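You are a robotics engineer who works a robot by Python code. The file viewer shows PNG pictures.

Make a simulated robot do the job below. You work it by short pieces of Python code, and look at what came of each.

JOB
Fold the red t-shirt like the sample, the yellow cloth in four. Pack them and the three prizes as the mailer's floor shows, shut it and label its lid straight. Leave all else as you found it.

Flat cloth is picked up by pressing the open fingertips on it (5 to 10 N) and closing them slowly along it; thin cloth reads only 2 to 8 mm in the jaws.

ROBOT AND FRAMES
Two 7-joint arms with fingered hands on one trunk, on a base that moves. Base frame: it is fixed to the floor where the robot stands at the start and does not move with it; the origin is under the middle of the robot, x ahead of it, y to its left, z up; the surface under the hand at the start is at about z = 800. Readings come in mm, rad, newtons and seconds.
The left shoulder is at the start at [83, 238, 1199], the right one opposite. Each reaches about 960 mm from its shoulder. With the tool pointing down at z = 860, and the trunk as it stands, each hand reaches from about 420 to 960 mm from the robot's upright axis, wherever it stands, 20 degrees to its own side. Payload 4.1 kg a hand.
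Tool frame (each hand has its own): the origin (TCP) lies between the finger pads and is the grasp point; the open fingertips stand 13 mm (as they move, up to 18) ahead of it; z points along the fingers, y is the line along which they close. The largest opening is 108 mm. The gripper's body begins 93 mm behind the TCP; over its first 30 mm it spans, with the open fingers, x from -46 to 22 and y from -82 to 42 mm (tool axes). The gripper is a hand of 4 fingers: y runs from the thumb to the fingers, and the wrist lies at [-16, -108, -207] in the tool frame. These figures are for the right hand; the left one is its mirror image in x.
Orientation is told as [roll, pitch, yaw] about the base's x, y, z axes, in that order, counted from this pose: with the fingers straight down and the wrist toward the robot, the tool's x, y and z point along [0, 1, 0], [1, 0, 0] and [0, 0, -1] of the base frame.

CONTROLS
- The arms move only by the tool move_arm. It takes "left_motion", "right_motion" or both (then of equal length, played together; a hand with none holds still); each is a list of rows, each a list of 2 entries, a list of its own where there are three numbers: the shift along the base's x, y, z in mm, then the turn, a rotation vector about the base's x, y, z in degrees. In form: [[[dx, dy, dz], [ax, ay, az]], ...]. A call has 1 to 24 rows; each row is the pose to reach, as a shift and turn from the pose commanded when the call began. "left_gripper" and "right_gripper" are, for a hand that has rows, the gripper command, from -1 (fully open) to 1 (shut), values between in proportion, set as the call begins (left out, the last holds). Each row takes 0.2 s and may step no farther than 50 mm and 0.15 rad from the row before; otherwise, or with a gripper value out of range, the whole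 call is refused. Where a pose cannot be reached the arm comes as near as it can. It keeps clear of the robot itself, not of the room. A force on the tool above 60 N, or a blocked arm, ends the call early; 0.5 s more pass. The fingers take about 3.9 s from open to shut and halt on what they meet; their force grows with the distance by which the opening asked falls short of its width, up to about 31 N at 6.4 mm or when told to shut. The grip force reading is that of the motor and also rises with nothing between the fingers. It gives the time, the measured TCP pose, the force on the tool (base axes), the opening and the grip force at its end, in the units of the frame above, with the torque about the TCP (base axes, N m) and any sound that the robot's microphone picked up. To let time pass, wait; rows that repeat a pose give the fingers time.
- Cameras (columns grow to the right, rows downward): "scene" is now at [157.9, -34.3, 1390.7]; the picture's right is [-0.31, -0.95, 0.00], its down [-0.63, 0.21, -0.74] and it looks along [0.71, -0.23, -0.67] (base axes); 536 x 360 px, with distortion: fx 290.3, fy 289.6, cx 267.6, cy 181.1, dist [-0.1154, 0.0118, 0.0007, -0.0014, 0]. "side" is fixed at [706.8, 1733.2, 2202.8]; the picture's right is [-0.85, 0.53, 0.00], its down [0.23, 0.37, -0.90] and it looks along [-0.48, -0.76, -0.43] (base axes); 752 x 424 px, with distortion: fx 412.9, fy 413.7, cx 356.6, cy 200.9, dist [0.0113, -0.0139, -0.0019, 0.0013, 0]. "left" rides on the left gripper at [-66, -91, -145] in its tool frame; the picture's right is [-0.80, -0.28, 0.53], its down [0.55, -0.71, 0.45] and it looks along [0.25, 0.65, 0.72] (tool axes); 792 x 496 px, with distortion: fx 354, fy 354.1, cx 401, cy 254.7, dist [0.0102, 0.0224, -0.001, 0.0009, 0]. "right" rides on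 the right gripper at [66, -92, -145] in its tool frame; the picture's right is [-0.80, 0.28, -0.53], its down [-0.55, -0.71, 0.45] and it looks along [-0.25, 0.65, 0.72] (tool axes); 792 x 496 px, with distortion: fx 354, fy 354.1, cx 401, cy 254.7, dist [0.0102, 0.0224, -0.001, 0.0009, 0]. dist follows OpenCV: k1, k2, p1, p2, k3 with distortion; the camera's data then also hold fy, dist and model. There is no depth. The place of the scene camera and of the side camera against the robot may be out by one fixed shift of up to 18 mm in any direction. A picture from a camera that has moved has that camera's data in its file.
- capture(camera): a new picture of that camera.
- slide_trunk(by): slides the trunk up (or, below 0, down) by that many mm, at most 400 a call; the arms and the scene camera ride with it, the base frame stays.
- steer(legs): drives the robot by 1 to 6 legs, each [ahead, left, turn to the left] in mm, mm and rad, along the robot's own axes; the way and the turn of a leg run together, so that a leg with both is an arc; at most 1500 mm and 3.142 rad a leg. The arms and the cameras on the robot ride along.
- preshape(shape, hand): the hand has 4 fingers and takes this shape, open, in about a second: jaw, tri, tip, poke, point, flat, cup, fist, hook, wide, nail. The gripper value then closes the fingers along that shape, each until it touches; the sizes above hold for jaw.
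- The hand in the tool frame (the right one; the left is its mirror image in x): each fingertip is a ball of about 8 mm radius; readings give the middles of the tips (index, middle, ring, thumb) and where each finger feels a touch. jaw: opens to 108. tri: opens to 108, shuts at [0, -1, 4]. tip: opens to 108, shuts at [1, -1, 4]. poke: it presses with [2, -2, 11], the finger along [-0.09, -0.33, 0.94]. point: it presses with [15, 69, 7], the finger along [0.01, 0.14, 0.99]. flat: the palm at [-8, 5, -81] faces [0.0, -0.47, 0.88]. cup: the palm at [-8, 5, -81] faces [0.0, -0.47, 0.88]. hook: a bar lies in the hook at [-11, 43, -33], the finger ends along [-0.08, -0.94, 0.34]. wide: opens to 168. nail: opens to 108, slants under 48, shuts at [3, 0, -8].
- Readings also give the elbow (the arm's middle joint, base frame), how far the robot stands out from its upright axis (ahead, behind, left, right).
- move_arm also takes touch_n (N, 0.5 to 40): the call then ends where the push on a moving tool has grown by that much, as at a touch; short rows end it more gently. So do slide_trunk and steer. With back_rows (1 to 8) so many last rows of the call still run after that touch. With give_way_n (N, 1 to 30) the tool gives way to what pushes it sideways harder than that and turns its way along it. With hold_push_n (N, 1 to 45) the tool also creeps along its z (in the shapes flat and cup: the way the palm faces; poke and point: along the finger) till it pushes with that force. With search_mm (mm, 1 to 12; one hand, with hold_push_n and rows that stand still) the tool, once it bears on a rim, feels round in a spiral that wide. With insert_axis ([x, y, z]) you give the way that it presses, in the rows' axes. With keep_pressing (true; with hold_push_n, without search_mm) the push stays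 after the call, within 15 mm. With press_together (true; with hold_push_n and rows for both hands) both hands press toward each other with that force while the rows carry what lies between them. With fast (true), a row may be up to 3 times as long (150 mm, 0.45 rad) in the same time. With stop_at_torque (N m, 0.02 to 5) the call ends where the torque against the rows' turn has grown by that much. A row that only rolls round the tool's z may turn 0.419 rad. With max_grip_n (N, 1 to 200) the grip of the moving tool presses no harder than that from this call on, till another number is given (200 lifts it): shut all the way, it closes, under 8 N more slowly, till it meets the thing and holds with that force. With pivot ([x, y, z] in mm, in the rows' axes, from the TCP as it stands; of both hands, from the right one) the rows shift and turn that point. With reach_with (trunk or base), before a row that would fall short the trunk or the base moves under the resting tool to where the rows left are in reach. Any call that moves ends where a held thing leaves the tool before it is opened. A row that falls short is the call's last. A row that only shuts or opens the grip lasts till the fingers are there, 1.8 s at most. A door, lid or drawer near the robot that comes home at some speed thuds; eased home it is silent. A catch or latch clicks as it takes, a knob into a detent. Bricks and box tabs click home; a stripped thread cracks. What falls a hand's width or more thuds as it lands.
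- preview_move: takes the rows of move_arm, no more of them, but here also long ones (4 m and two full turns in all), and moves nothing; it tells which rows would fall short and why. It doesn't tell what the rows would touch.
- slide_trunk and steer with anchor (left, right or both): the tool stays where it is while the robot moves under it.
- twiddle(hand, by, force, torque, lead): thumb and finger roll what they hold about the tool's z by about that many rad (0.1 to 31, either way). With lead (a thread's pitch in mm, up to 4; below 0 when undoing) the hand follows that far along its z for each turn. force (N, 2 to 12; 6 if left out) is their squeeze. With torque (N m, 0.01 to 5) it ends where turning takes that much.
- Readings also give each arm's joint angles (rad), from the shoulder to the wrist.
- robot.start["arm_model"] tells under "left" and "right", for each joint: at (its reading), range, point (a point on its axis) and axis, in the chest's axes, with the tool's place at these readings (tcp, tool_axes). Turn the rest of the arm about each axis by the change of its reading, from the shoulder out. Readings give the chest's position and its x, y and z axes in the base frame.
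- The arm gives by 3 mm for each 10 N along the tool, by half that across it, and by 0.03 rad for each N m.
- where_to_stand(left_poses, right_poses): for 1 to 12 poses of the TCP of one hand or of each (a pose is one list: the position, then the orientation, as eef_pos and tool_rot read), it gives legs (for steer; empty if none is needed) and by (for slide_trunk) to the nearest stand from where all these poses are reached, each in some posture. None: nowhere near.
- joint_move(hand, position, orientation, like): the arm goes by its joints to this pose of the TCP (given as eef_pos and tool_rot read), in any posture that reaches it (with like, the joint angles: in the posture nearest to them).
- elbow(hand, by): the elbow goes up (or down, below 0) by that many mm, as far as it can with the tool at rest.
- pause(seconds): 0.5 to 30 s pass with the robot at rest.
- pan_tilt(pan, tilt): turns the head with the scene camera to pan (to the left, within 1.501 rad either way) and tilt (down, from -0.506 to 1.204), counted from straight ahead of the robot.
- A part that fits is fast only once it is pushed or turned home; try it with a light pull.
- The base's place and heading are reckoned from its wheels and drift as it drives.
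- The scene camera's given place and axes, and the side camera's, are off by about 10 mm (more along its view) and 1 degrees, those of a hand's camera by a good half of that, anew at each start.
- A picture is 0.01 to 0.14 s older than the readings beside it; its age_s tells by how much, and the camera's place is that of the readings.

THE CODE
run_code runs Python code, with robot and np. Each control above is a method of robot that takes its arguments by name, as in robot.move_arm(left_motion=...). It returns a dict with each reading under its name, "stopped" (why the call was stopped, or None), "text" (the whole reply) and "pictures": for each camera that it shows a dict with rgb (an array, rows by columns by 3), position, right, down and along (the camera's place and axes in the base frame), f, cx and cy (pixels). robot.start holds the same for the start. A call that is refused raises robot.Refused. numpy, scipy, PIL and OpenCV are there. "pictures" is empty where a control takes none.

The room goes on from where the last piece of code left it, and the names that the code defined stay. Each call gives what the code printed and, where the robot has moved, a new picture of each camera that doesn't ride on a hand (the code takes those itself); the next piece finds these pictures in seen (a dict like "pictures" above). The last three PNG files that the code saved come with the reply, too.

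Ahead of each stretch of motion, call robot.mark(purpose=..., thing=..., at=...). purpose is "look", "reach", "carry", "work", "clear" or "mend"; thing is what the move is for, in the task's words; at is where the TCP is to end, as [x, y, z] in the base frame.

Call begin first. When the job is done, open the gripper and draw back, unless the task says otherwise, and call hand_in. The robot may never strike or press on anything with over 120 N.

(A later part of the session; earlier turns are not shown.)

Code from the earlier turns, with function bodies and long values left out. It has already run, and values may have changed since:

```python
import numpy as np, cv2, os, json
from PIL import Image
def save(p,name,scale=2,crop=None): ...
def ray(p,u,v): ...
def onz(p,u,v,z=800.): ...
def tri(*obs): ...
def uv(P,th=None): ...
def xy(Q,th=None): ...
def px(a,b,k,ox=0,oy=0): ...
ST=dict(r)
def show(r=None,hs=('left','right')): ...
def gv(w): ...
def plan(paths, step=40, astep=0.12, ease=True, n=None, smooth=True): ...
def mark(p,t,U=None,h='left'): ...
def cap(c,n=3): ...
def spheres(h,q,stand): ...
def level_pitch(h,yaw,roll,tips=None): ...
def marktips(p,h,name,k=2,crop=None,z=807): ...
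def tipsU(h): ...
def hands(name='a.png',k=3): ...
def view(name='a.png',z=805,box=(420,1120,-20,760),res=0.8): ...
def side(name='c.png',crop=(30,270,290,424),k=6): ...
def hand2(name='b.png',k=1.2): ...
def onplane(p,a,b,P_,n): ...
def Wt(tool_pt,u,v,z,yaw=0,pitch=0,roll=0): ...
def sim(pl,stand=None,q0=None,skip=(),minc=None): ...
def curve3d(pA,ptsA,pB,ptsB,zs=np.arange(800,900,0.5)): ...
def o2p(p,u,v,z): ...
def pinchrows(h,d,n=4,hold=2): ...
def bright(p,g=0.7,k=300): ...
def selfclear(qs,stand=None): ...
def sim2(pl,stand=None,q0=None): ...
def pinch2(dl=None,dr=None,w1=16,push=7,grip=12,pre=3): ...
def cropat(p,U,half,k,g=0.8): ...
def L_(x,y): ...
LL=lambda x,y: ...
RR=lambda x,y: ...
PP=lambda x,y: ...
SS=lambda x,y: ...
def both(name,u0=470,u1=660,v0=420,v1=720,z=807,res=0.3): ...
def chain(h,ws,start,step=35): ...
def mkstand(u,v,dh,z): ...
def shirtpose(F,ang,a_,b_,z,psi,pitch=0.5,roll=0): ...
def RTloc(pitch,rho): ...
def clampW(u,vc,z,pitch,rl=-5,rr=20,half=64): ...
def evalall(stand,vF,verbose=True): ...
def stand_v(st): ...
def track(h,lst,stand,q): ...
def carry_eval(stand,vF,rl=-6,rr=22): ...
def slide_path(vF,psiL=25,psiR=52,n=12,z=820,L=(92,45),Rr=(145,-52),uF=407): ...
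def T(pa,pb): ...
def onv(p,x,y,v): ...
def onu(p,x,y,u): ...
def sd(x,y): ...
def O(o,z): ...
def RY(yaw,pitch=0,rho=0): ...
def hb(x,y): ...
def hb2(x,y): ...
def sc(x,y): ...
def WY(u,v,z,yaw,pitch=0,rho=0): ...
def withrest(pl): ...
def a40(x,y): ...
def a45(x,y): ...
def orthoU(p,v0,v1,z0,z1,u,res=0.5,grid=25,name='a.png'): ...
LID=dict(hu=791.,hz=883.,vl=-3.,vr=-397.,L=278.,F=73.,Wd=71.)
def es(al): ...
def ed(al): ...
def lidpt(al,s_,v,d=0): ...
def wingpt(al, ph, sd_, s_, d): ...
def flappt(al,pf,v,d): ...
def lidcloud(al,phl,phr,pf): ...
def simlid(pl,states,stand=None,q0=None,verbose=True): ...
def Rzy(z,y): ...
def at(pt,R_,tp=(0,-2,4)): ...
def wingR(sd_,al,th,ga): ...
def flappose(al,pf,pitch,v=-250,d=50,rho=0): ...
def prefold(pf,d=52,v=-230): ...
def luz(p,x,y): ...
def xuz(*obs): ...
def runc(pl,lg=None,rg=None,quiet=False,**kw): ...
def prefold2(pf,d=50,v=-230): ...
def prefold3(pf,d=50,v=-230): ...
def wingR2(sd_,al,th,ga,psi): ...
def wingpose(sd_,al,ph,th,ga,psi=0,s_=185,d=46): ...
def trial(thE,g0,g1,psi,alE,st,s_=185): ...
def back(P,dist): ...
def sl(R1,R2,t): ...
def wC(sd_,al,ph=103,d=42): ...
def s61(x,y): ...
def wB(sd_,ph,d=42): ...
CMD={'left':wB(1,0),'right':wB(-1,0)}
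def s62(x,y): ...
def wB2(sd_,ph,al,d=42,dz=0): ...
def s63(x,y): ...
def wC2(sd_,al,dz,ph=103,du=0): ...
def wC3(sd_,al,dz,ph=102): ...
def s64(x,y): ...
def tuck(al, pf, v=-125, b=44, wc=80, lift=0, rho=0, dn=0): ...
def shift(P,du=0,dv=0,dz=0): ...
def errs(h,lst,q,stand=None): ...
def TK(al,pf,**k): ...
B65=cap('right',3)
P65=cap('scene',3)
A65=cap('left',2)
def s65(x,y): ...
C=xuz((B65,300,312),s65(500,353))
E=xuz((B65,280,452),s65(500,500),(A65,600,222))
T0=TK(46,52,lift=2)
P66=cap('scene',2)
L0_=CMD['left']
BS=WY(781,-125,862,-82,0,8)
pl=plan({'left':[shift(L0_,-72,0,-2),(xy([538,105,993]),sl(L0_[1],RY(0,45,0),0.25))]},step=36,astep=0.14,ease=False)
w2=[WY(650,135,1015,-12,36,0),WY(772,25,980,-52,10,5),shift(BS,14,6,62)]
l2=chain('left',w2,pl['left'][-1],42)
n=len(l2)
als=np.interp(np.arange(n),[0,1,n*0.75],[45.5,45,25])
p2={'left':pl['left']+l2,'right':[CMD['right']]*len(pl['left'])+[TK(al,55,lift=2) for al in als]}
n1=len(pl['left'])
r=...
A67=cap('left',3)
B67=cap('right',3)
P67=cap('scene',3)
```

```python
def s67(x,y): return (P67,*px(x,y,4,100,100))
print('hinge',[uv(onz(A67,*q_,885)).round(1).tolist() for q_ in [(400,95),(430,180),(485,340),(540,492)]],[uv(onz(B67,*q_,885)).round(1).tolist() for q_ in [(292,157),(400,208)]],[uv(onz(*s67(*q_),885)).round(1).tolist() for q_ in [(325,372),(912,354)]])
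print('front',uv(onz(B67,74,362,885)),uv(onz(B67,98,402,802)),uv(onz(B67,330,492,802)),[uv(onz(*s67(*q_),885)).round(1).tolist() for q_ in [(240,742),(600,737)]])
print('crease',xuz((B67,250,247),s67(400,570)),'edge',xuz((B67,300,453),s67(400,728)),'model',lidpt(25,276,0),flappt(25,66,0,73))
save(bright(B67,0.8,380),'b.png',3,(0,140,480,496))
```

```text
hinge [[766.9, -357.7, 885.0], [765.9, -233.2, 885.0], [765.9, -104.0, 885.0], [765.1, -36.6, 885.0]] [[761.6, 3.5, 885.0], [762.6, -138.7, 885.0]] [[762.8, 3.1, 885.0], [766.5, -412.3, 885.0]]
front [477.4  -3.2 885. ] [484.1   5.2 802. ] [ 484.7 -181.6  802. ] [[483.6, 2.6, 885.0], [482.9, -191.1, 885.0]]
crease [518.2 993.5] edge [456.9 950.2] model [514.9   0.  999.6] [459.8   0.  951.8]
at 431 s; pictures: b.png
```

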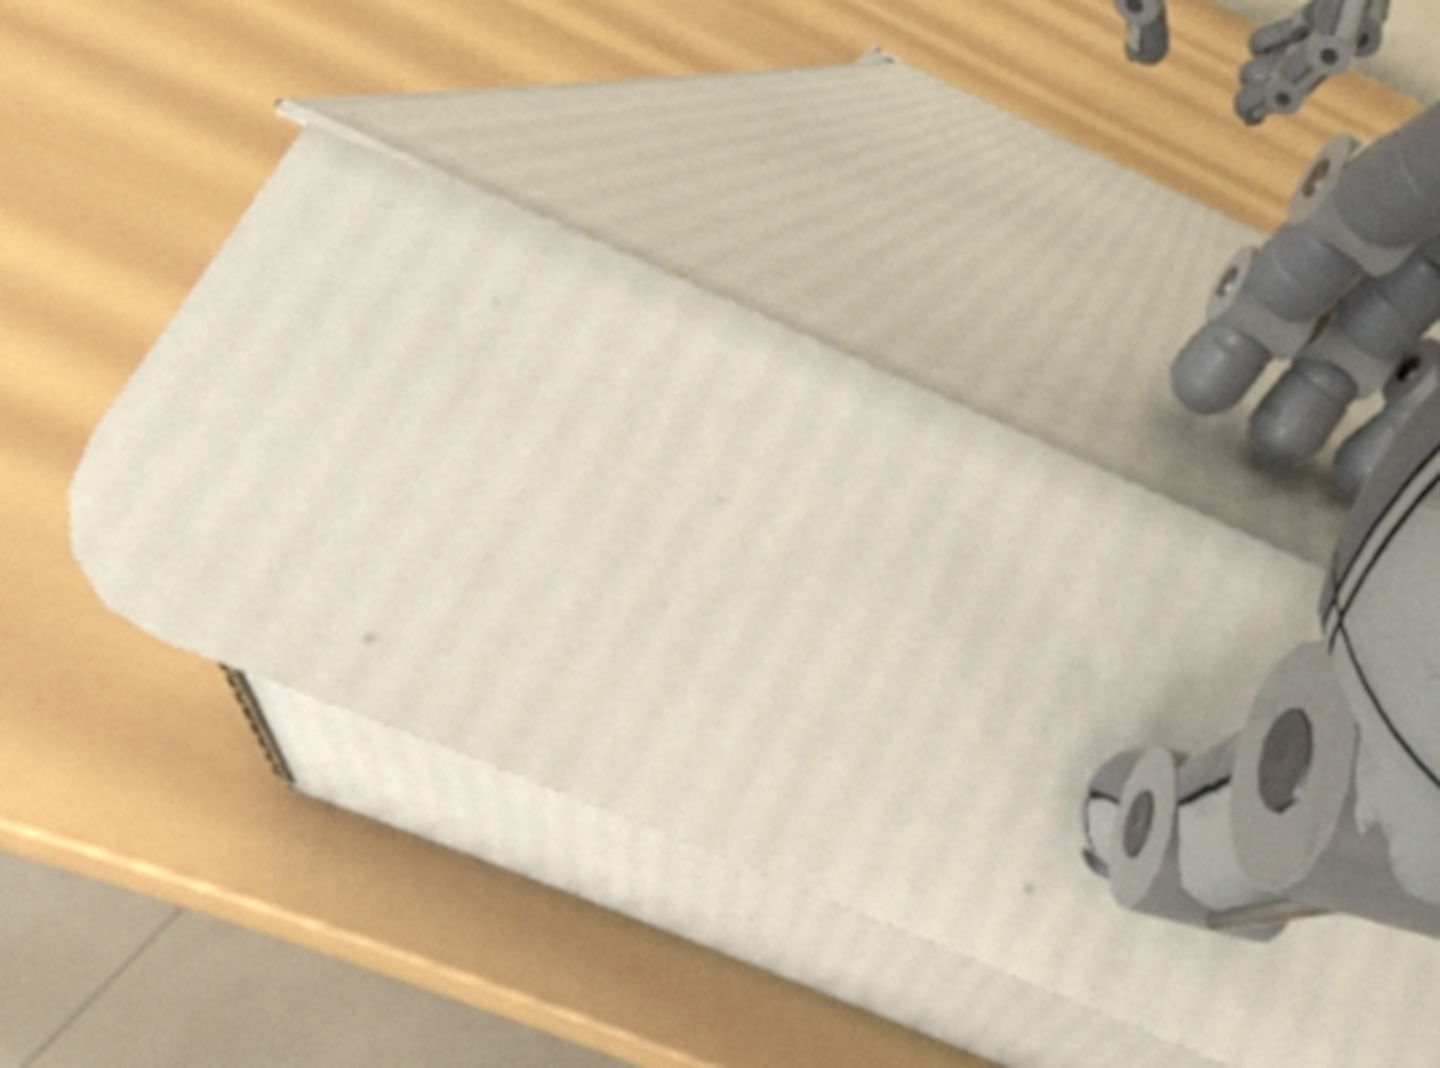

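```python
LID.update(hu=764.5)
BS=WY(781,-125,862,-82,0,8)
tp=[uv(BS[0]+BS[1]@np.array(t_)) for t_ in [(-9,48,4),(5,-48,3)]]; print(tp)
BS=shift(BS,775.5-min(t_[0] for t_ in tp),0,0); print(uv(BS[0]))
mark('reach','mailer (back wall)',uv(BS[0]))
pl=plan({'left':[shift(BS,7,0,22),BS]},step=16); simlid(pl,(25,87,87,66))
r=runc(pl,lg=gv(80)); print(tipsU('left'))
mark('work','mailer lid flap',uv(TK(20,114)[0]))
sch=[(24.5,64),(24,74),(23,84),(22,94),(21,104),(20,114)]
r=runc({'right':[TK(*a_,lift=2) for a_ in sch]}); show(r,['left']); print(tipsU('right'))
A68=cap('left',2); B68=cap('right',3); P68=cap('scene',3)
save(bright(B68,0.8,380),'b.png',2)
save(P68,'a.png',4,(100,100,410,340))
S68=side('c.png',(120,260,235,360),9)
```

```text
[array([ 779.4, -173.7,  856.8]), array([779.6, -76.7, 859.7])]
[ 777.1 -125.   862. ]
  left n 5 err 0 [1.31, 0.53, -1.93, 0.79, -0.32, 0.65, 1.48] {'lid': (29, 'hand', 4), 'wB': (25, 'hand', 4)}
t 432.9 stopped: None | base [  22. -202.] -0.002 chest z 1278.0
  left uvz [ 776.4 -124.7  863.4] ypr [-82.    0.2   8. ] F [2.1 1.2 3.9] w 77.7 g 4.8 elb [ 477.  124. 1221.] q [1.34, 0.56, -1.97, 0.85, -0.26, 0.62, 1.46]
    left_touch : [[-16.5, 50.1, -18.0], None, None, [-4.0, -52.3, -17.2]]
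    left joints allow a turn about the tool's z of : [0.349, -1.92]
[[774.2, -171.1, 858.5], [793.8, -169.6, 861.2], [811.1, -168.6, 867.6], [775.7, -77.7, 861.6]]
t 434.6 stopped: None | base [  22. -202.] -0.002 chest z 1275.4
  right uvz [ 528.9 -160.1  953.5] ypr [-0.1 24.6 13.9] F [-8.2 -0.1  4. ] w 63.5 g 0.0 elb [ 468. -525. 1181.] q [1.25, 0.51, -1.94, 2.22, -0.1, -1.7, 2.33]
    left_touch : [[-16.2, 47.5, -19.2], None, None, [-4.1, -49.0, -18.6]]
    right_touch : [None, None, None, [-5.8, -36.4, 5.2]]
    right joints allow a turn about the tool's z of : [0.524, -5.411]
t 434.6 stopped: None | base [  22. -202.] -0.002 chest z 1275.4
  left uvz [ 777.  -125.2  862.6] ypr [-82.1   0.2   7.9] F [7.9 0.3 2. ] w 75.6 g 1.8 elb [ 478.  122. 1218.] q [1.34, 0.55, -1.97, 0.84, -0.26, 0.63, 1.46]
    left_touch : [[-16.2, 47.5, -19.2], None, None, [-4.1, -49.0, -18.6]]
    right_touch : [None, None, None, [-5.8, -36.4, 5.2]]
    right joints allow a turn about the tool's z of : [0.524, -5.411]
[[563.6, -150.0, 967.9], [565.4, -168.7, 963.3], [565.9, -186.1, 963.7], [491.9, -163.2, 931.6]]
at 435 s; pictures: scene, side, b.png, a.png, c.png
```

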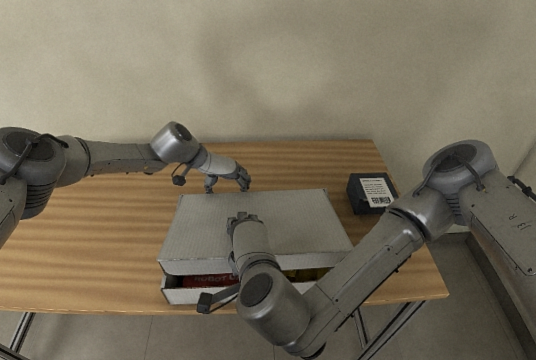

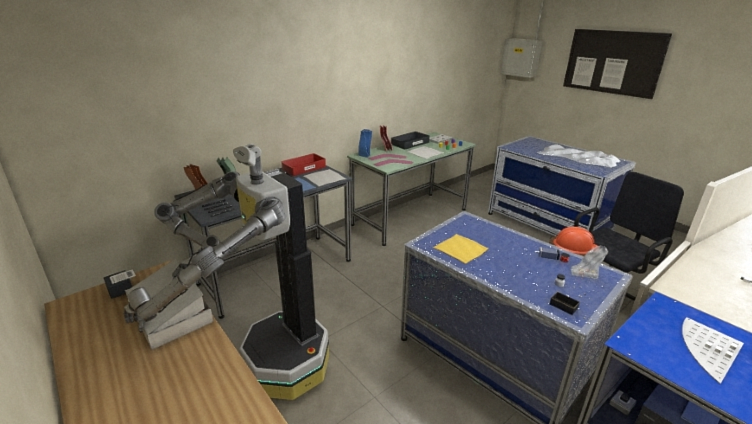

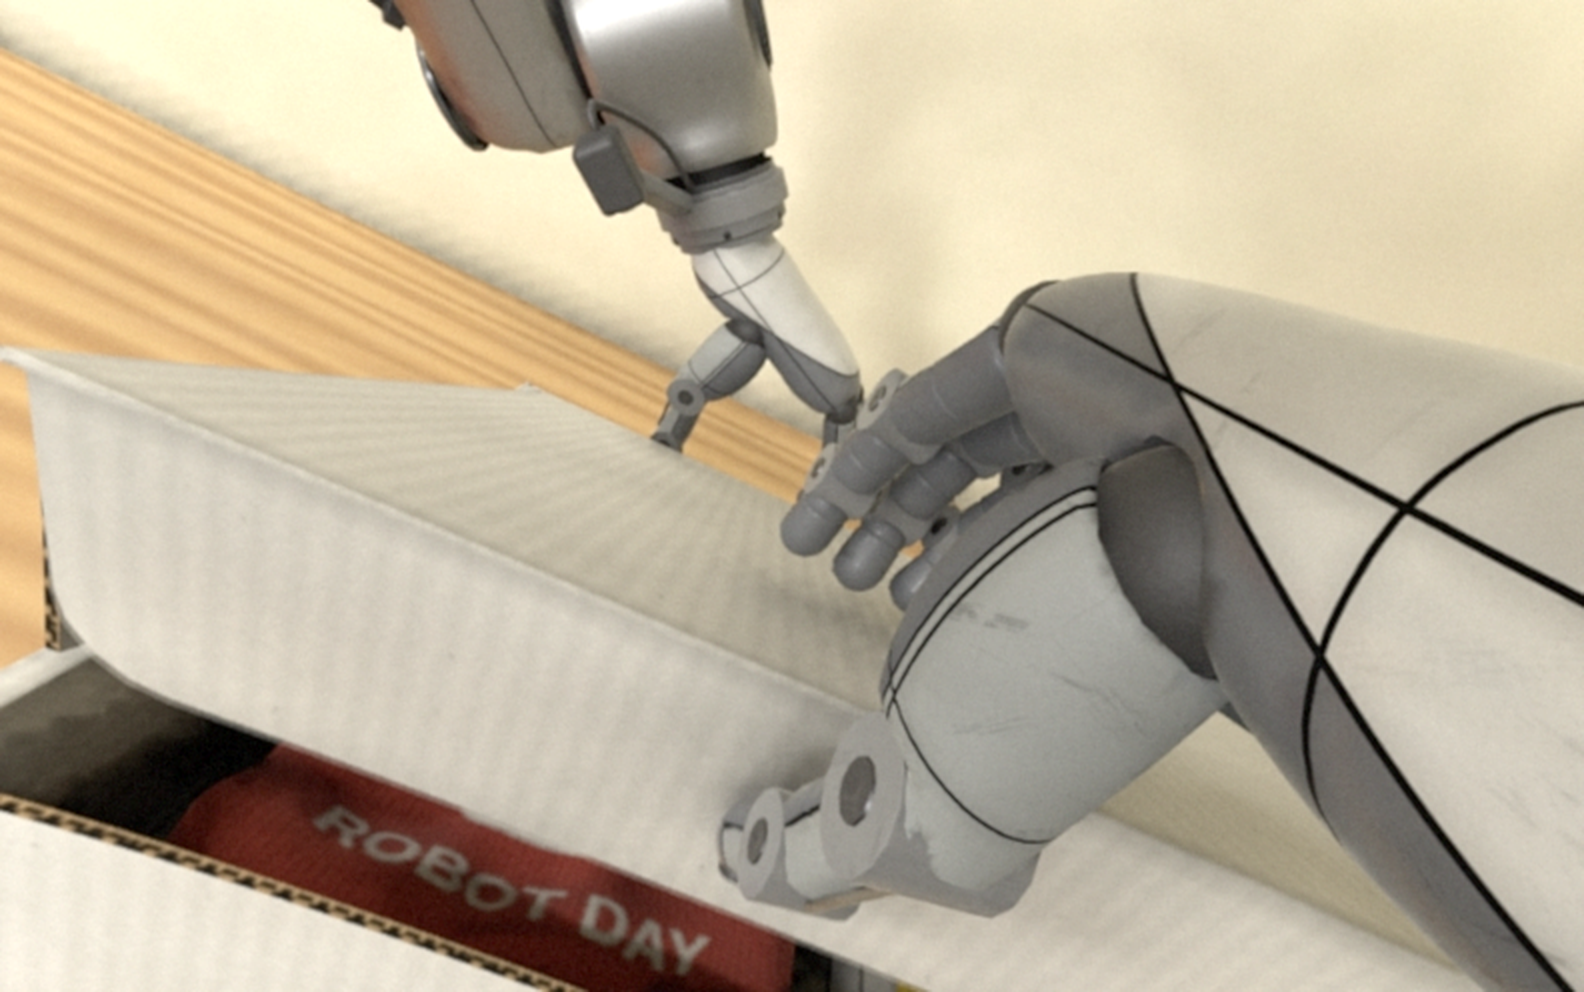

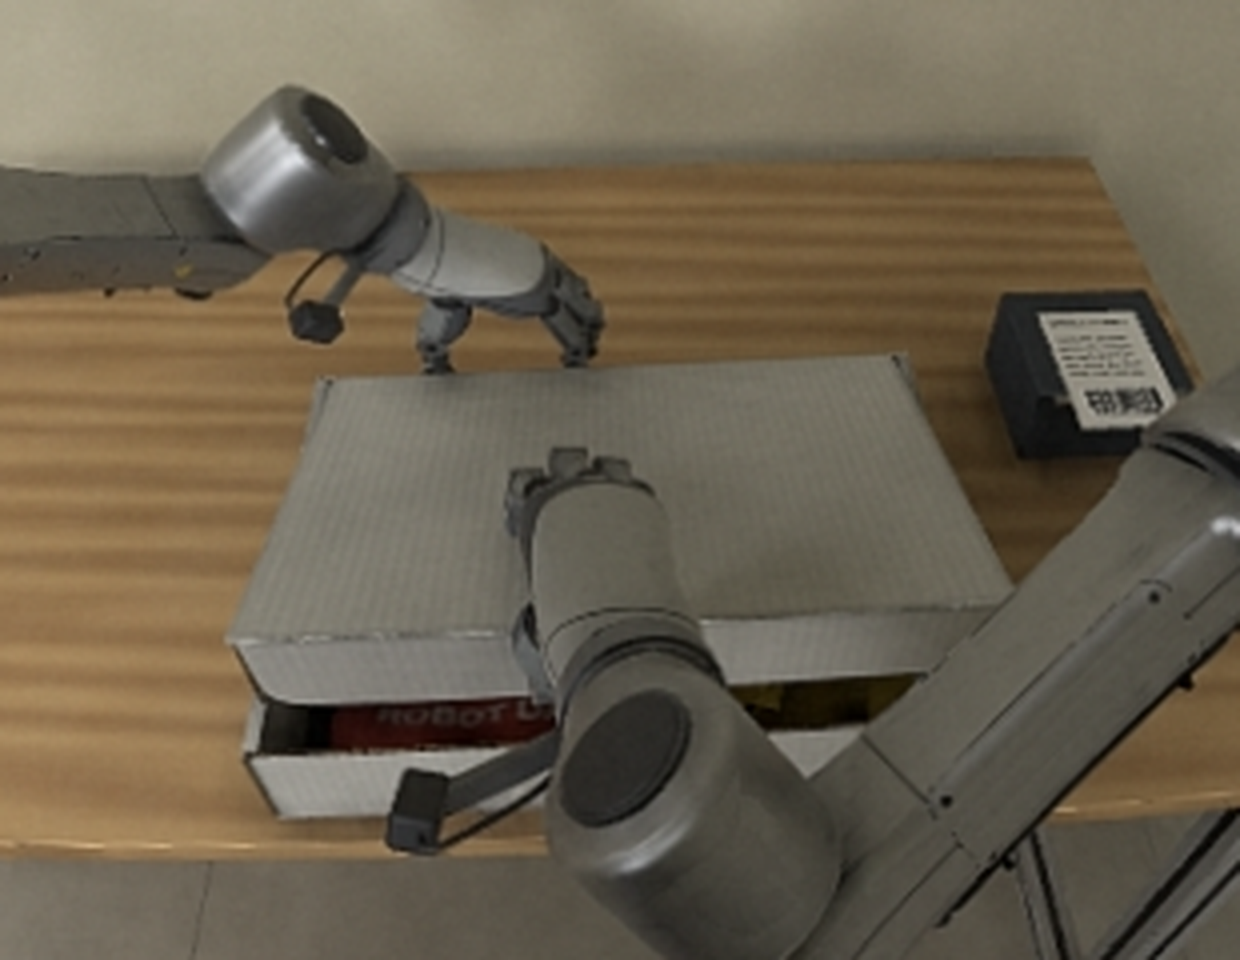

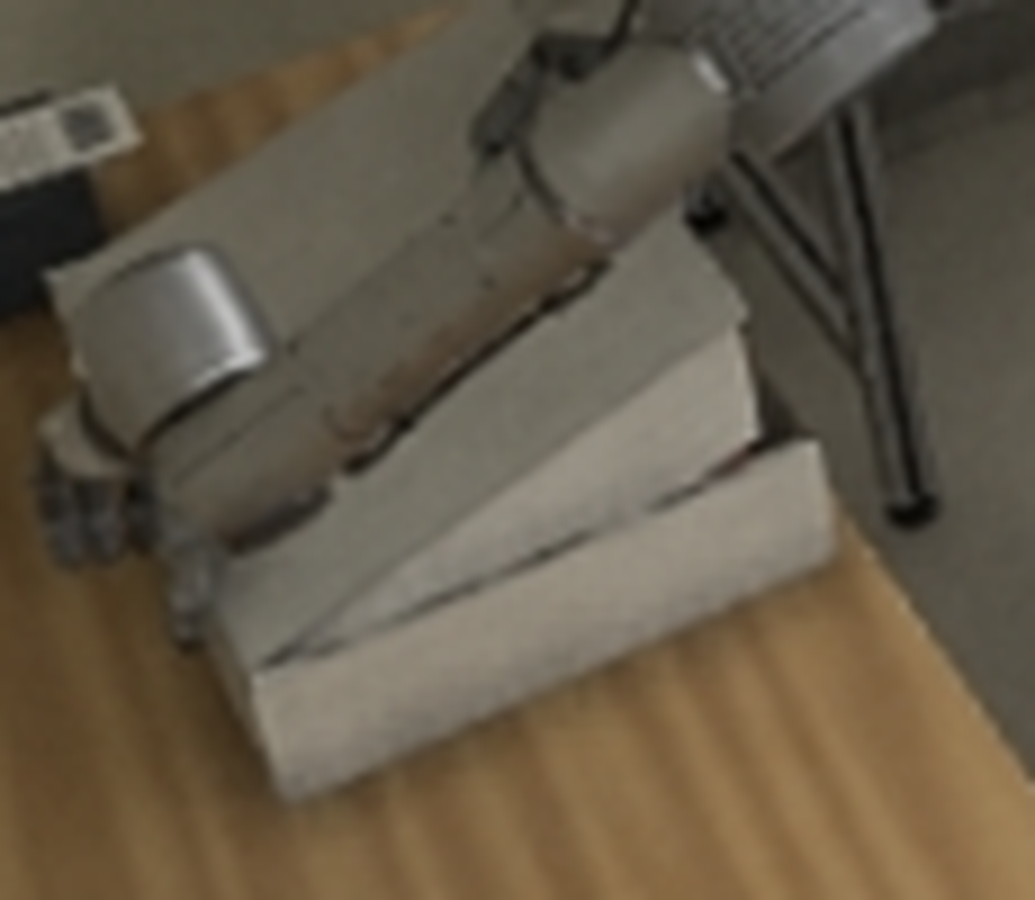

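```python
def s68(x,y): return (P68,*px(x,y,4,100,100))
def b68(x,y): return (B68,*px(x,y,2))
def ptline(o1,o2a,o2b):
    # point on ray o1 that lies in the plane through camera 2 and the picture line o2a-o2b
    n=np.cross(ray(*o2a),ray(*o2b)); o=np.array(o1[0]['position'],float); d=ray(*o1)
    return uv(o+d*(n@(np.array(o2a[0]['position'],float)-o))/(n@d)).round(1)
for x_,y_ in [(300,704),(520,697),(780,682),(900,674)]: print('flap edge',ptline(s68(x_,y_),b68(200,715),b68(900,978)))
for x_,y_ in [(260,643),(480,633),(750,619),(950,608)]: print('crease',ptline(s68(x_,y_),b68(100,392),b68(850,708)))
for x_,y_ in [(250,755),(540,745),(800,731)]: print('wall',ptline(s68(x_,y_),b68(20,805),b68(540,982)),uv(onz(*s68(x_,y_),885)).round(1))
print('wall by hand cam',[uv(onz(*b68(*q_),885)).round(1).tolist() for q_ in [(20,805),(540,982)]])
print('hinge',[uv(onz(*s68(*q_),885)).round(1).tolist() for q_ in [(320,378),(905,354)]])
```

```text
flap edge [505.9 -26.6 883.8]
flap edge [ 499.8 -149.3  898.2]
flap edge [ 500.4 -288.4  904. ]
flap edge [ 499.7 -352.8  908. ]
crease [489.8 -30.2 973.3]
crease [ 494.  -136.8  972.2]
crease [ 497.3 -268.3  972.3]
crease [ 497.8 -367.7  974. ]
wall [465.5 -12.3 904.6] [475.2  -5.2 885. ]
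wall [ 467.1 -161.9  907.4] [ 478.3 -159.8  885. ]
wall [ 467.5 -294.7  911.8] [ 481.1 -298.6  885. ]
wall by hand cam [[476.3, -30.0, 885.0], [478.5, -136.6, 885.0]]
hinge [[755.9, 4.9, 885.0], [765.3, -407.5, 885.0]]
at 435 s; pictures: none, as the robot has not moved
```

```python
sch=[(18.5,114),(17,113),(15.5,112),(14,111),(12.8,110)]
lst=[TK(*a_,lift=2) for a_ in sch]
print([uv(P_+R_@np.array([-4,-41,3.5])).round().tolist() for P_,R_ in lst],uv(CMD['right'][0]+CMD['right'][1]@np.array([-4,-41,3.5])),ST['right_fingertips'])
r=runc({'right':lst}); show(r,['left']); print(tipsU('right'))
B69=cap('right',3); P69=cap('scene',3)
save(bright(B69,0.8,380),'b.png',2)
save(P69,'a.png',4,(100,100,410,340))
S69=side('c.png',(120,260,235,360),9)
```

```text
[[496.0, -163.0, 924.0], [494.0, -163.0, 917.0], [493.0, -163.0, 910.0], [491.0, -163.0, 903.0], [490.0, -163.0, 897.0]] [ 497.3 -162.9  931. ] [[9.5, 37.6, 3.8], [-9.8, 37.3, 4.0], [-26.7, 38.0, -0.3], [-4.2, -42.7, 3.7]]
t 436.8 stopped: None | base [  22. -202.] -0.002 chest z 1276.4
  right uvz [ 520.1 -159.8  924.7] ypr [ 0.2 32.7 14.1] F [-5.3 -1.5  3.7] w 58.1 g 0.0 elb [ 459. -509. 1148.] q [1.19, 0.44, -2.05, 2.12, -0.3, -1.78, 2.37]
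    left_touch : [[-15.2, 47.8, -17.9], None, None, [-4.1, -50.4, -16.7]]
    right_touch : [None, [-10.9, 33.7, 10.5], None, [-4.2, -30.8, 4.9]]
    right joints allow a turn about the tool's z of : [1.222, -2.618]
t 436.8 stopped: None | base [  22. -202.] -0.002 chest z 1276.4
  left uvz [ 777.7 -125.   863.1] ypr [-82.    0.2   7.9] F [10.3  0.9  2.2] w 79.6 g 0.9 elb [ 478.  122. 1219.] q [1.34, 0.55, -1.97, 0.84, -0.26, 0.63, 1.46]
    left_touch : [[-15.2, 47.8, -17.9], None, None, [-4.1, -50.4, -16.7]]
    right_touch : [None, [-10.9, 33.7, 10.5], None, [-4.2, -30.8, 4.9]]
    right joints allow a turn about the tool's z of : [1.222, -2.618]
[[552.5, -149.6, 943.9], [555.7, -167.5, 939.3], [555.5, -185.7, 940.0], [492.2, -163.2, 901.8]]
at 437 s; pictures: scene, side, b.png, a.png, c.png
```

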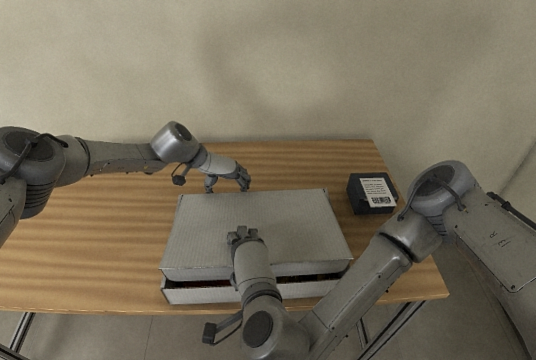

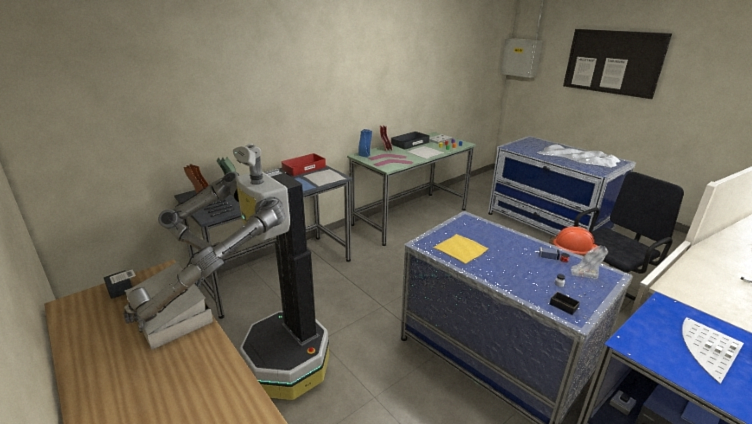

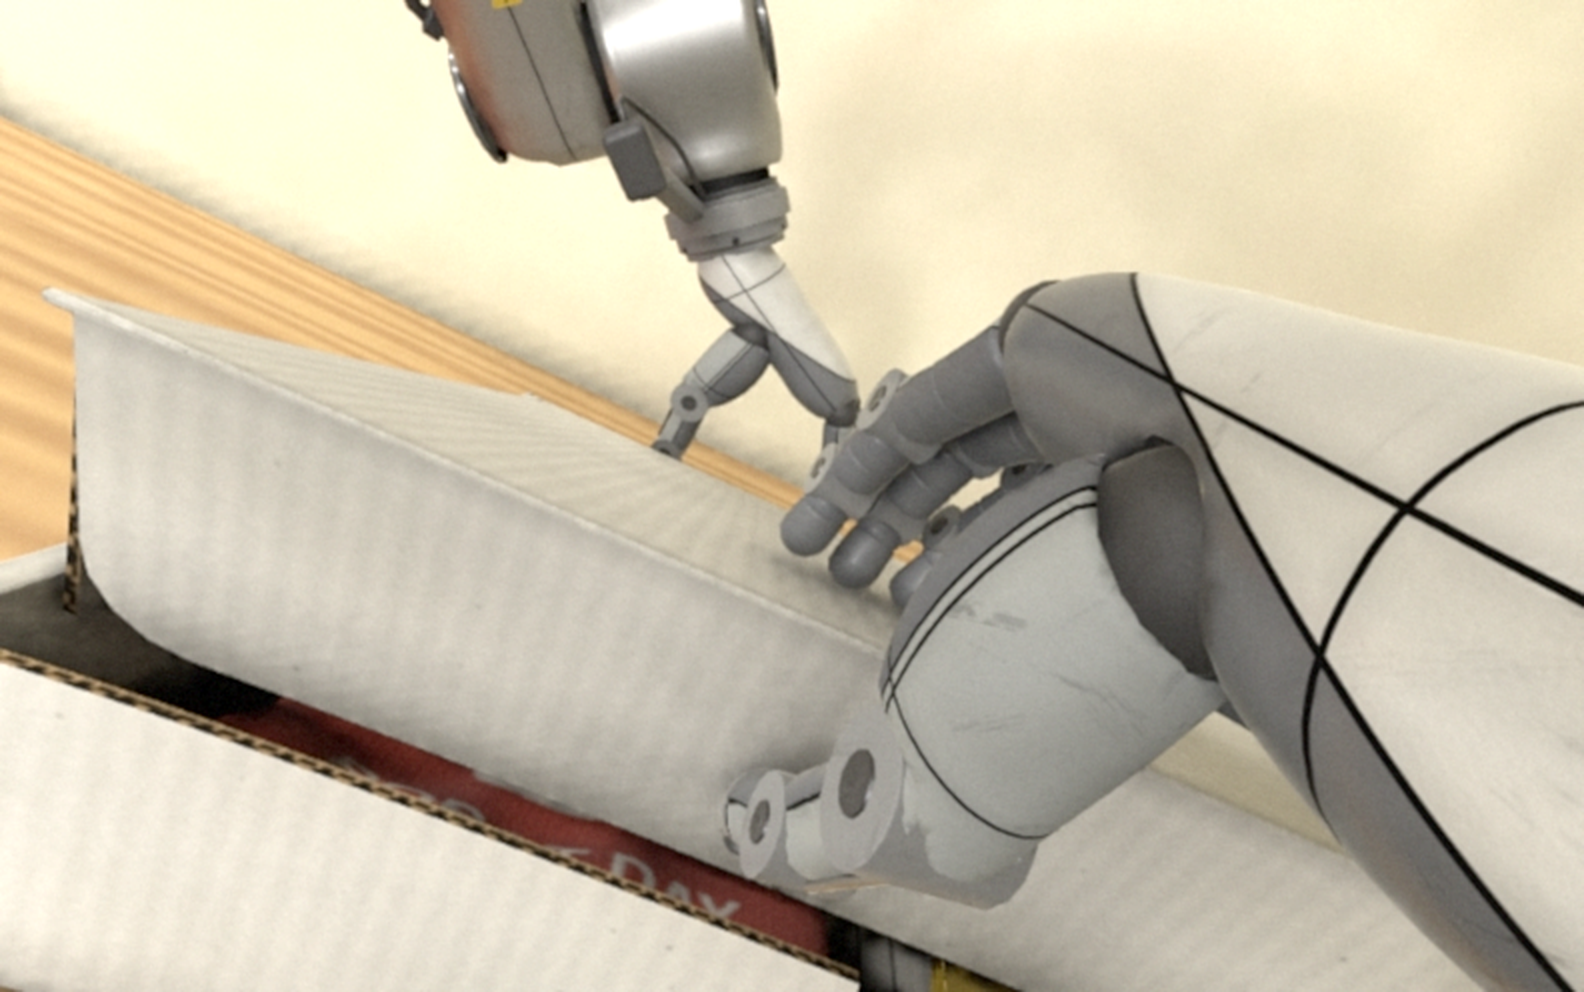

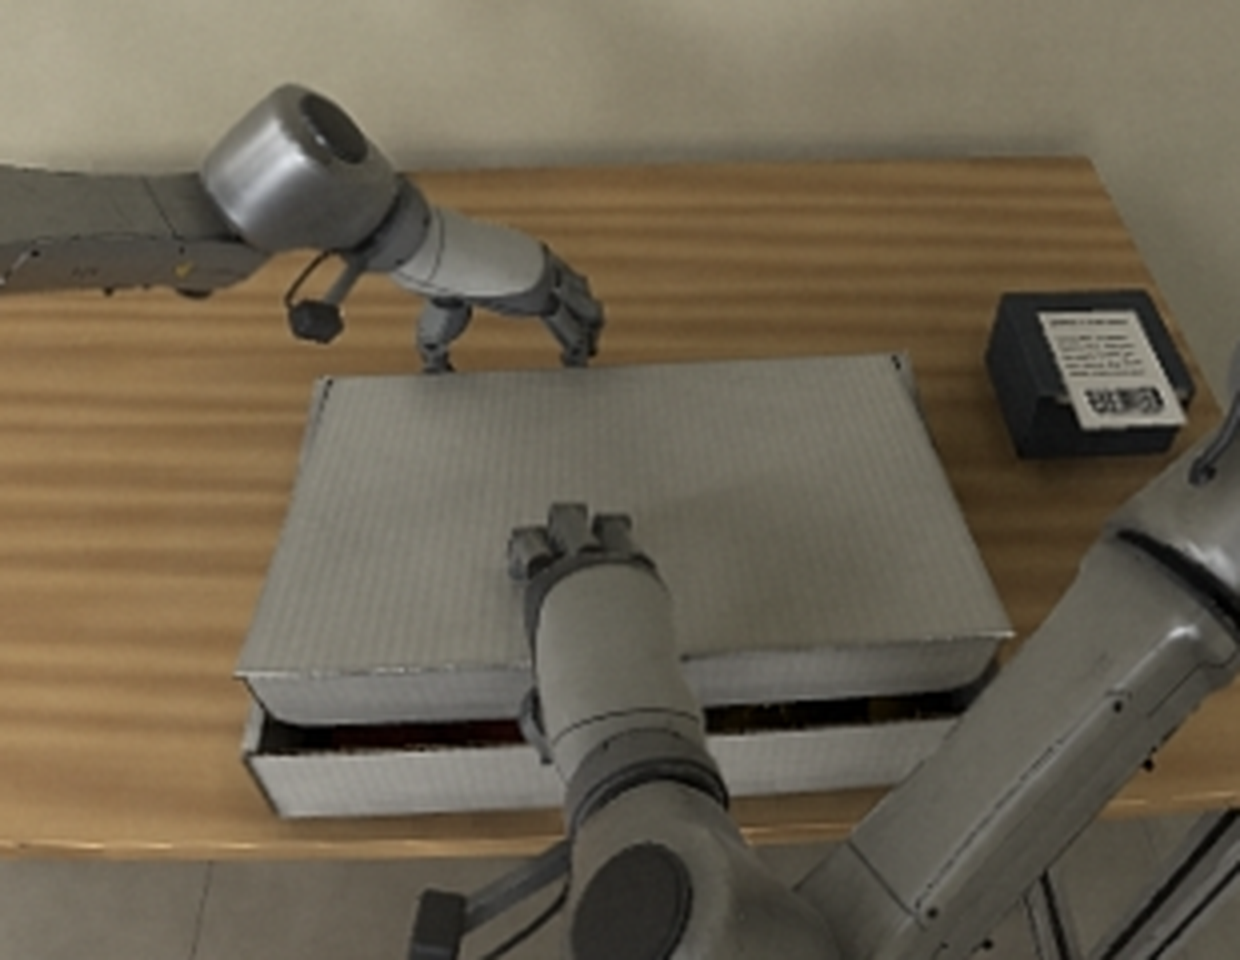

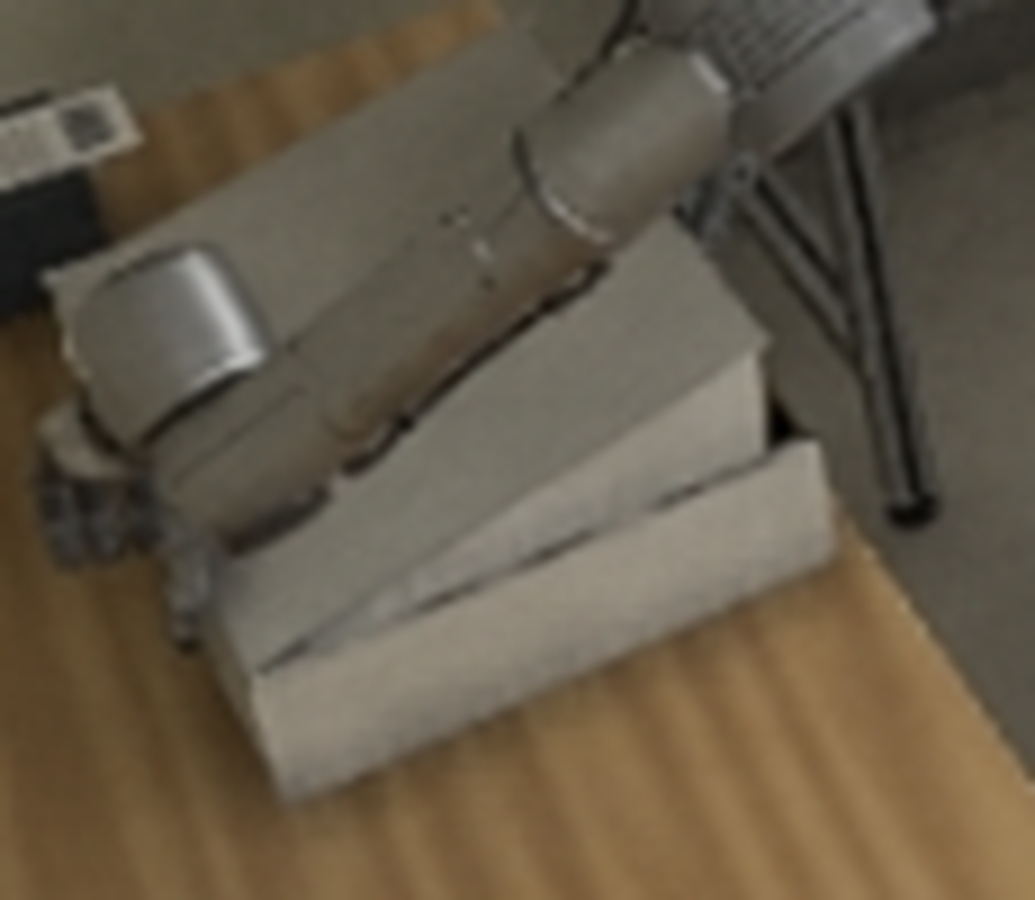

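```python
def press(uM,zM,pitch,my,v=-168): return at([uM,v,zM],RY(0,pitch,14),(-10,my,4))
print(uv(CMD['right'][0]+CMD['right'][1]@np.array([-10,37.5,4])))
sch=[(556,930,26,39.5),(555.5,923,18.5,42.5),(555.5,916,11,45.5),(555.5,909,4,48),(555.5,903,-1,49),(555.5,898,-4,49),(555.5,895,-5,49)]
lst=[press(*a_) for a_ in sch]
print([uv(P_+R_@np.array([-4,-a_[3],3.5])).round().tolist() for (P_,R_),a_ in zip(lst,sch)])
simlid({'right':lst},(0,88,88,90))
mark('work','mailer lid',uv(lst[-1][0]))
r=runc({'right':lst},rg=gv(82)); show(r,['left']); print(tipsU('right'))
B70=cap('right',3); P70=cap('scene',3)
save(bright(B70,0.8,340),'b.png',2)
save(P70,'a.png',4,(100,100,410,340))
S70=side('c.png',(120,260,235,360),9)
```

```text
[ 557.  -168.6  938.6]
[[484.0, -162.0, 897.0], [474.0, -162.0, 898.0], [466.0, -162.0, 901.0], [460.0, -162.0, 904.0], [458.0, -162.0, 907.0], [458.0, -162.0, 907.0], [458.0, -162.0, 905.0]]
  right n 7 err 0 [1.15, 0.59, -1.67, 2.2, 0.4, -1.39, 2.14] {}
t 438.7 stopped: None | base [  22. -202.] -0.002 chest z 1276.6
  right uvz [ 507.8 -159.5  907.3] ypr [-0.1 -4.9 13.9] F [ 0.8 -0.9  5.1] w 81.3 g 0.1 elb [ 466. -550. 1201.] q [1.26, 0.59, -1.78, 2.21, 0.42, -1.34, 2.25]
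    left_touch : [[-17.4, 49.1, -19.4], None, None, [-4.8, -50.6, -17.5]]
    right_touch : [None, [-14.3, 47.3, 12.2], [-31.6, 51.1, 8.1], None]
    right joints allow a turn about the tool's z of : [1.222, -6.283]
t 438.7 stopped: None | base [  22. -202.] -0.002 chest z 1276.6
  left uvz [ 776.3 -125.3  862.5] ypr [-82.    0.2   7.9] F [4.2 1.8 1.4] w 80.6 g 1.7 elb [ 477.  123. 1220.] q [1.34, 0.55, -1.97, 0.85, -0.26, 0.62, 1.46]
    left_touch : [[-17.4, 49.1, -19.4], None, None, [-4.8, -50.6, -17.5]]
    right_touch : [None, [-14.3, 47.3, 12.2], [-31.6, 51.1, 8.1], None]
    right joints allow a turn about the tool's z of : [1.222, -6.283]
[[556.1, -149.9, 901.9], [554.0, -168.3, 897.7], [555.5, -186.7, 896.5], [458.5, -164.7, 907.0]]
at 439 s; pictures: scene, side, b.png, a.png, c.png
```

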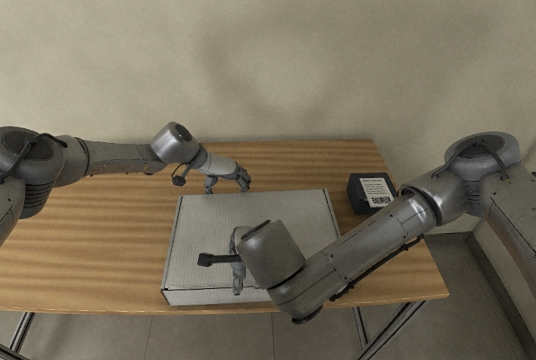

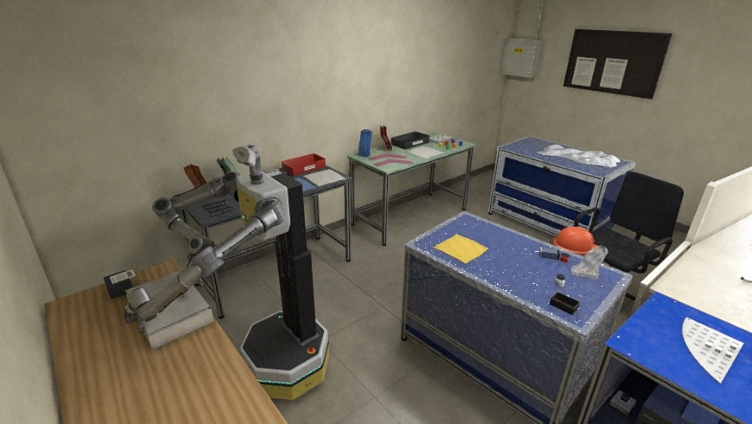

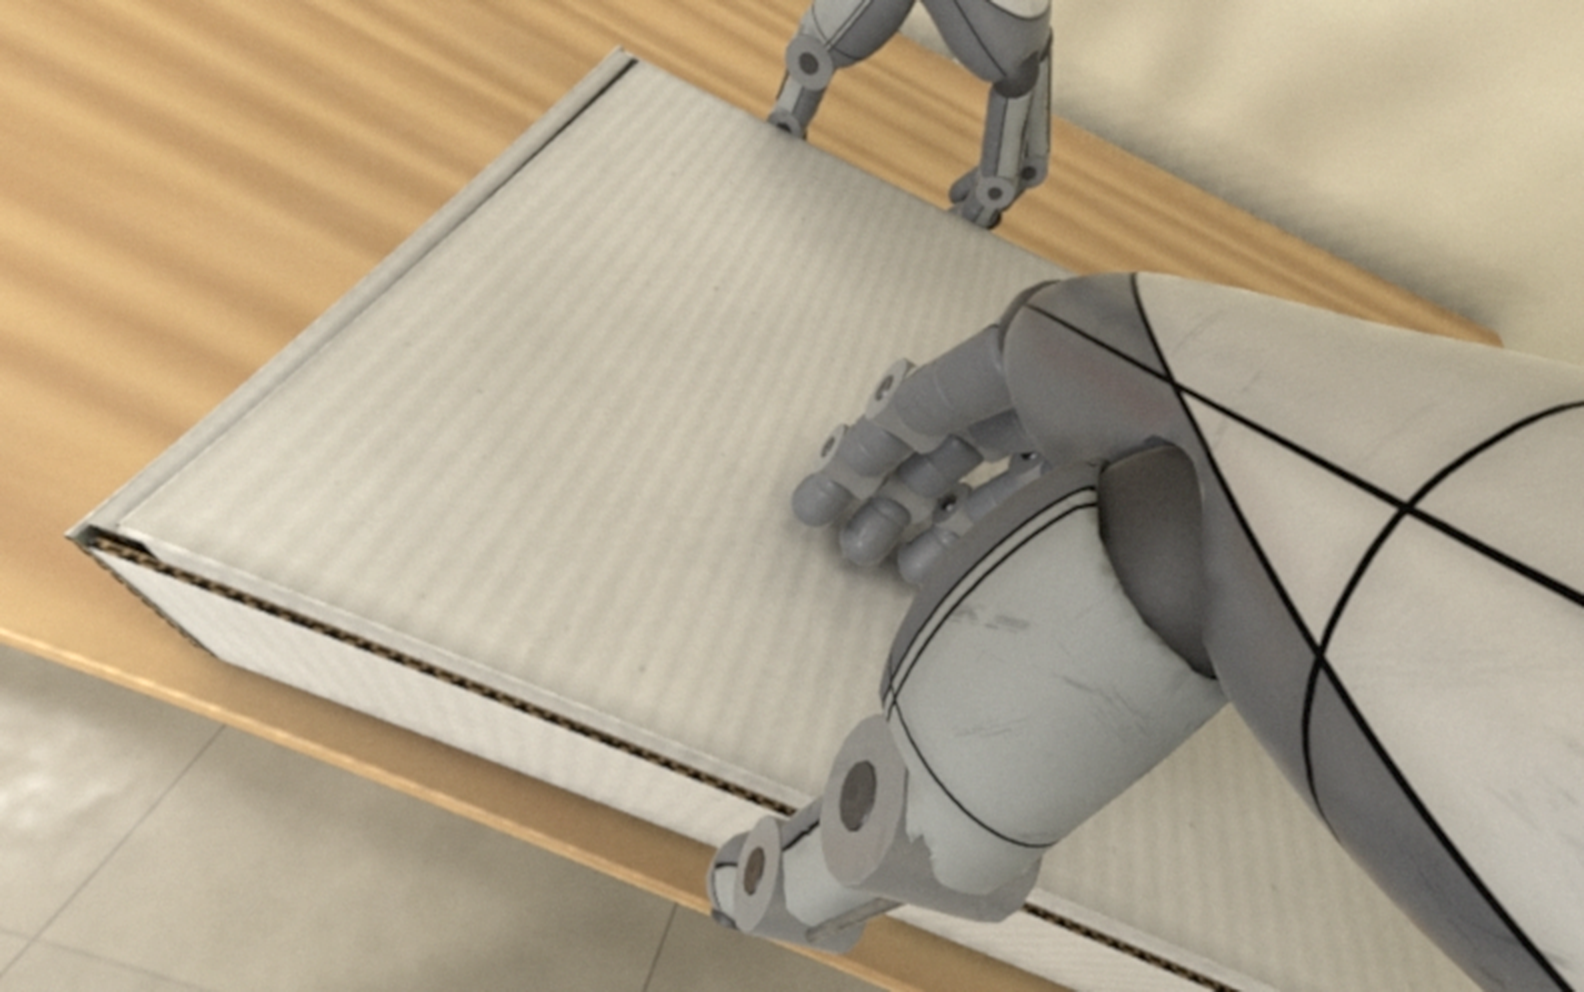

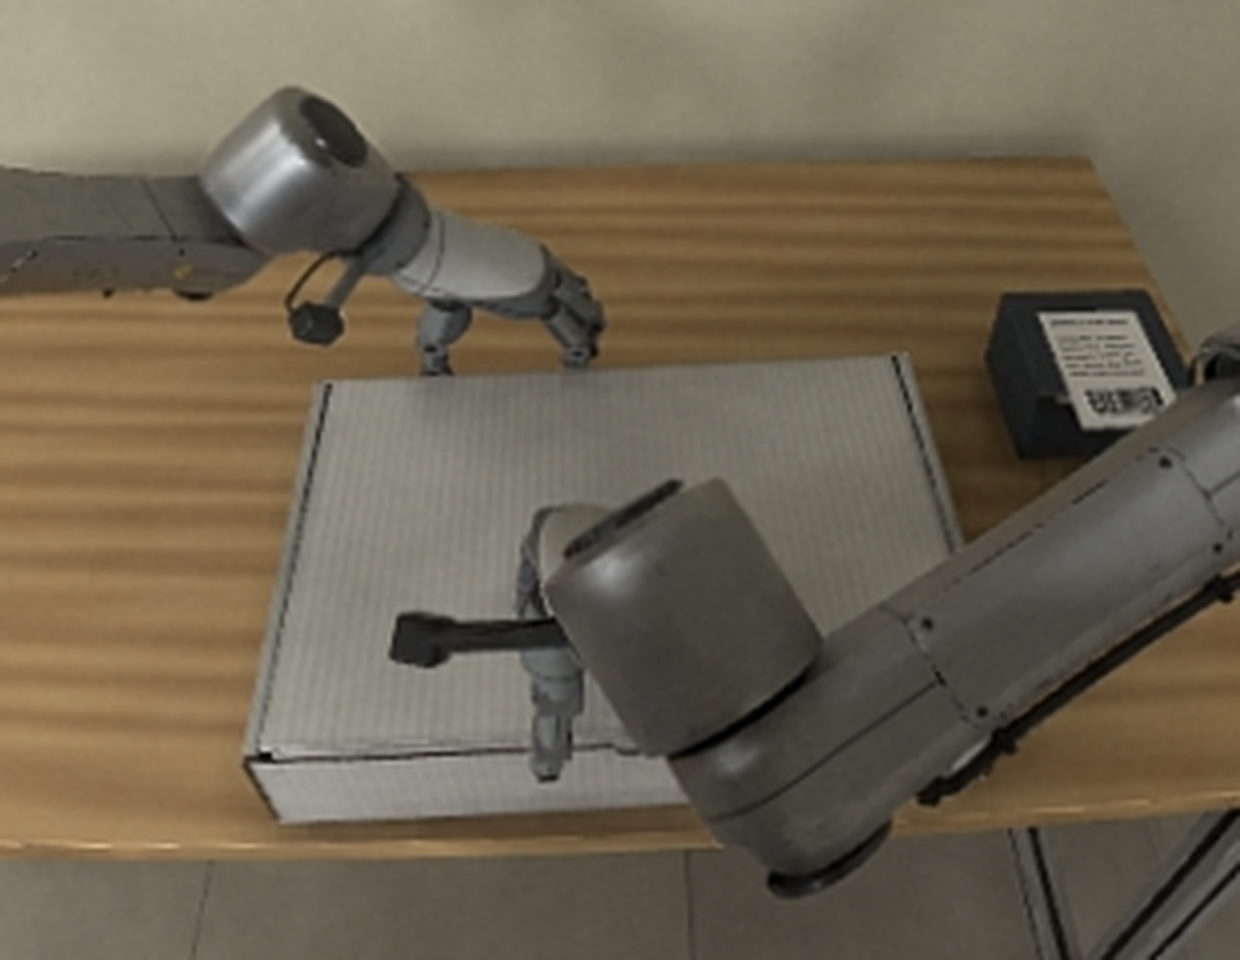

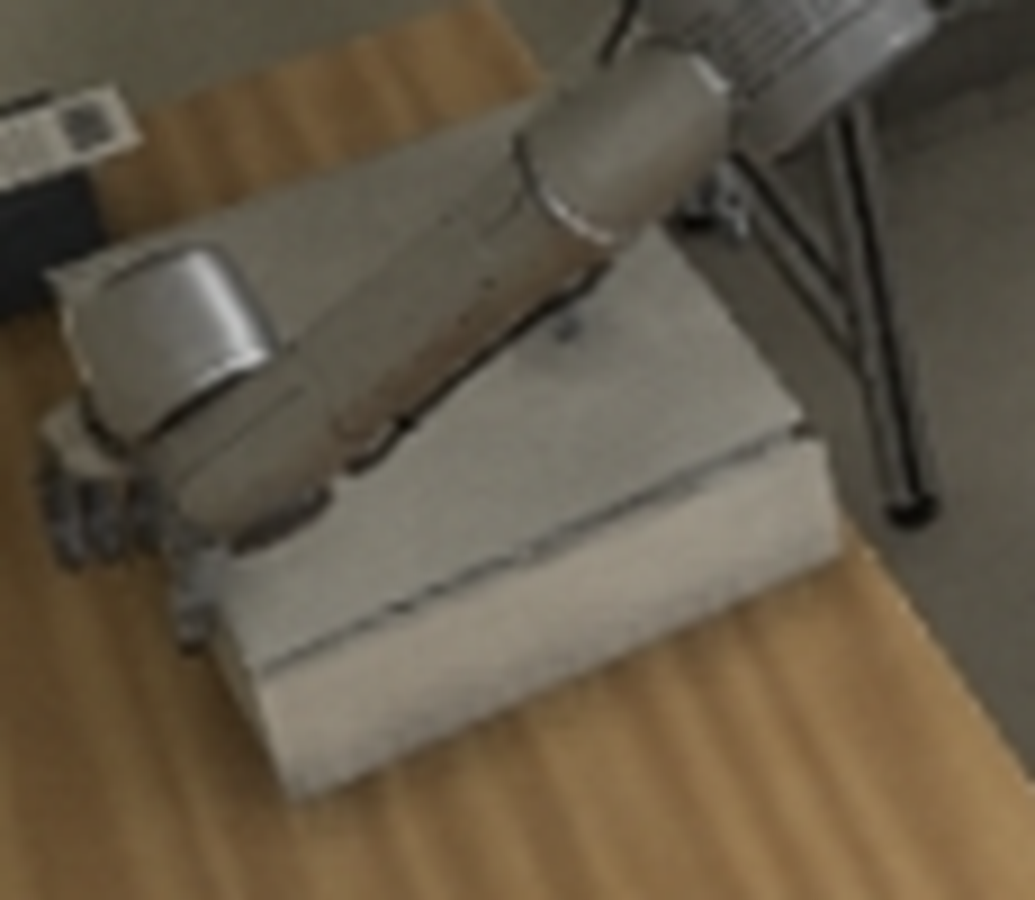

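```python
lst=[press(555.5,z_,-5,49) for z_ in (893,891,889.5)]
r=runc({'right':lst+[lst[-1]]}); print(tipsU('right'))
B71=cap('right',3); P71=cap('scene',3)
save(bright(B71,0.8,340),'b.png',2)
save(P71,'a.png',4,(100,100,410,340))
```

```text
t 440.0 stopped: None | base [  22. -202.] -0.002 chest z 1276.6
  right uvz [ 507.7 -159.5  901.8] ypr [-0.1 -4.9 13.9] F [ 0.3 -1.3  4.9] w 82.3 g 0.1 elb [ 465. -549. 1196.] q [1.25, 0.58, -1.78, 2.2, 0.41, -1.34, 2.25]
    left_touch : [[-16.8, 49.2, -18.5], None, None, [-5.2, -50.1, -17.8]]
    right_touch : [None, [-13.8, 48.8, 12.9], [-31.8, 51.3, 9.8], None]
    right joints allow a turn about the tool's z of : [1.222, -6.283]
[[556.0, -149.9, 896.4], [555.2, -167.8, 891.4], [555.4, -186.7, 891.0], [458.4, -164.7, 901.5]]
at 440 s; pictures: scene, side, b.png, a.png
```

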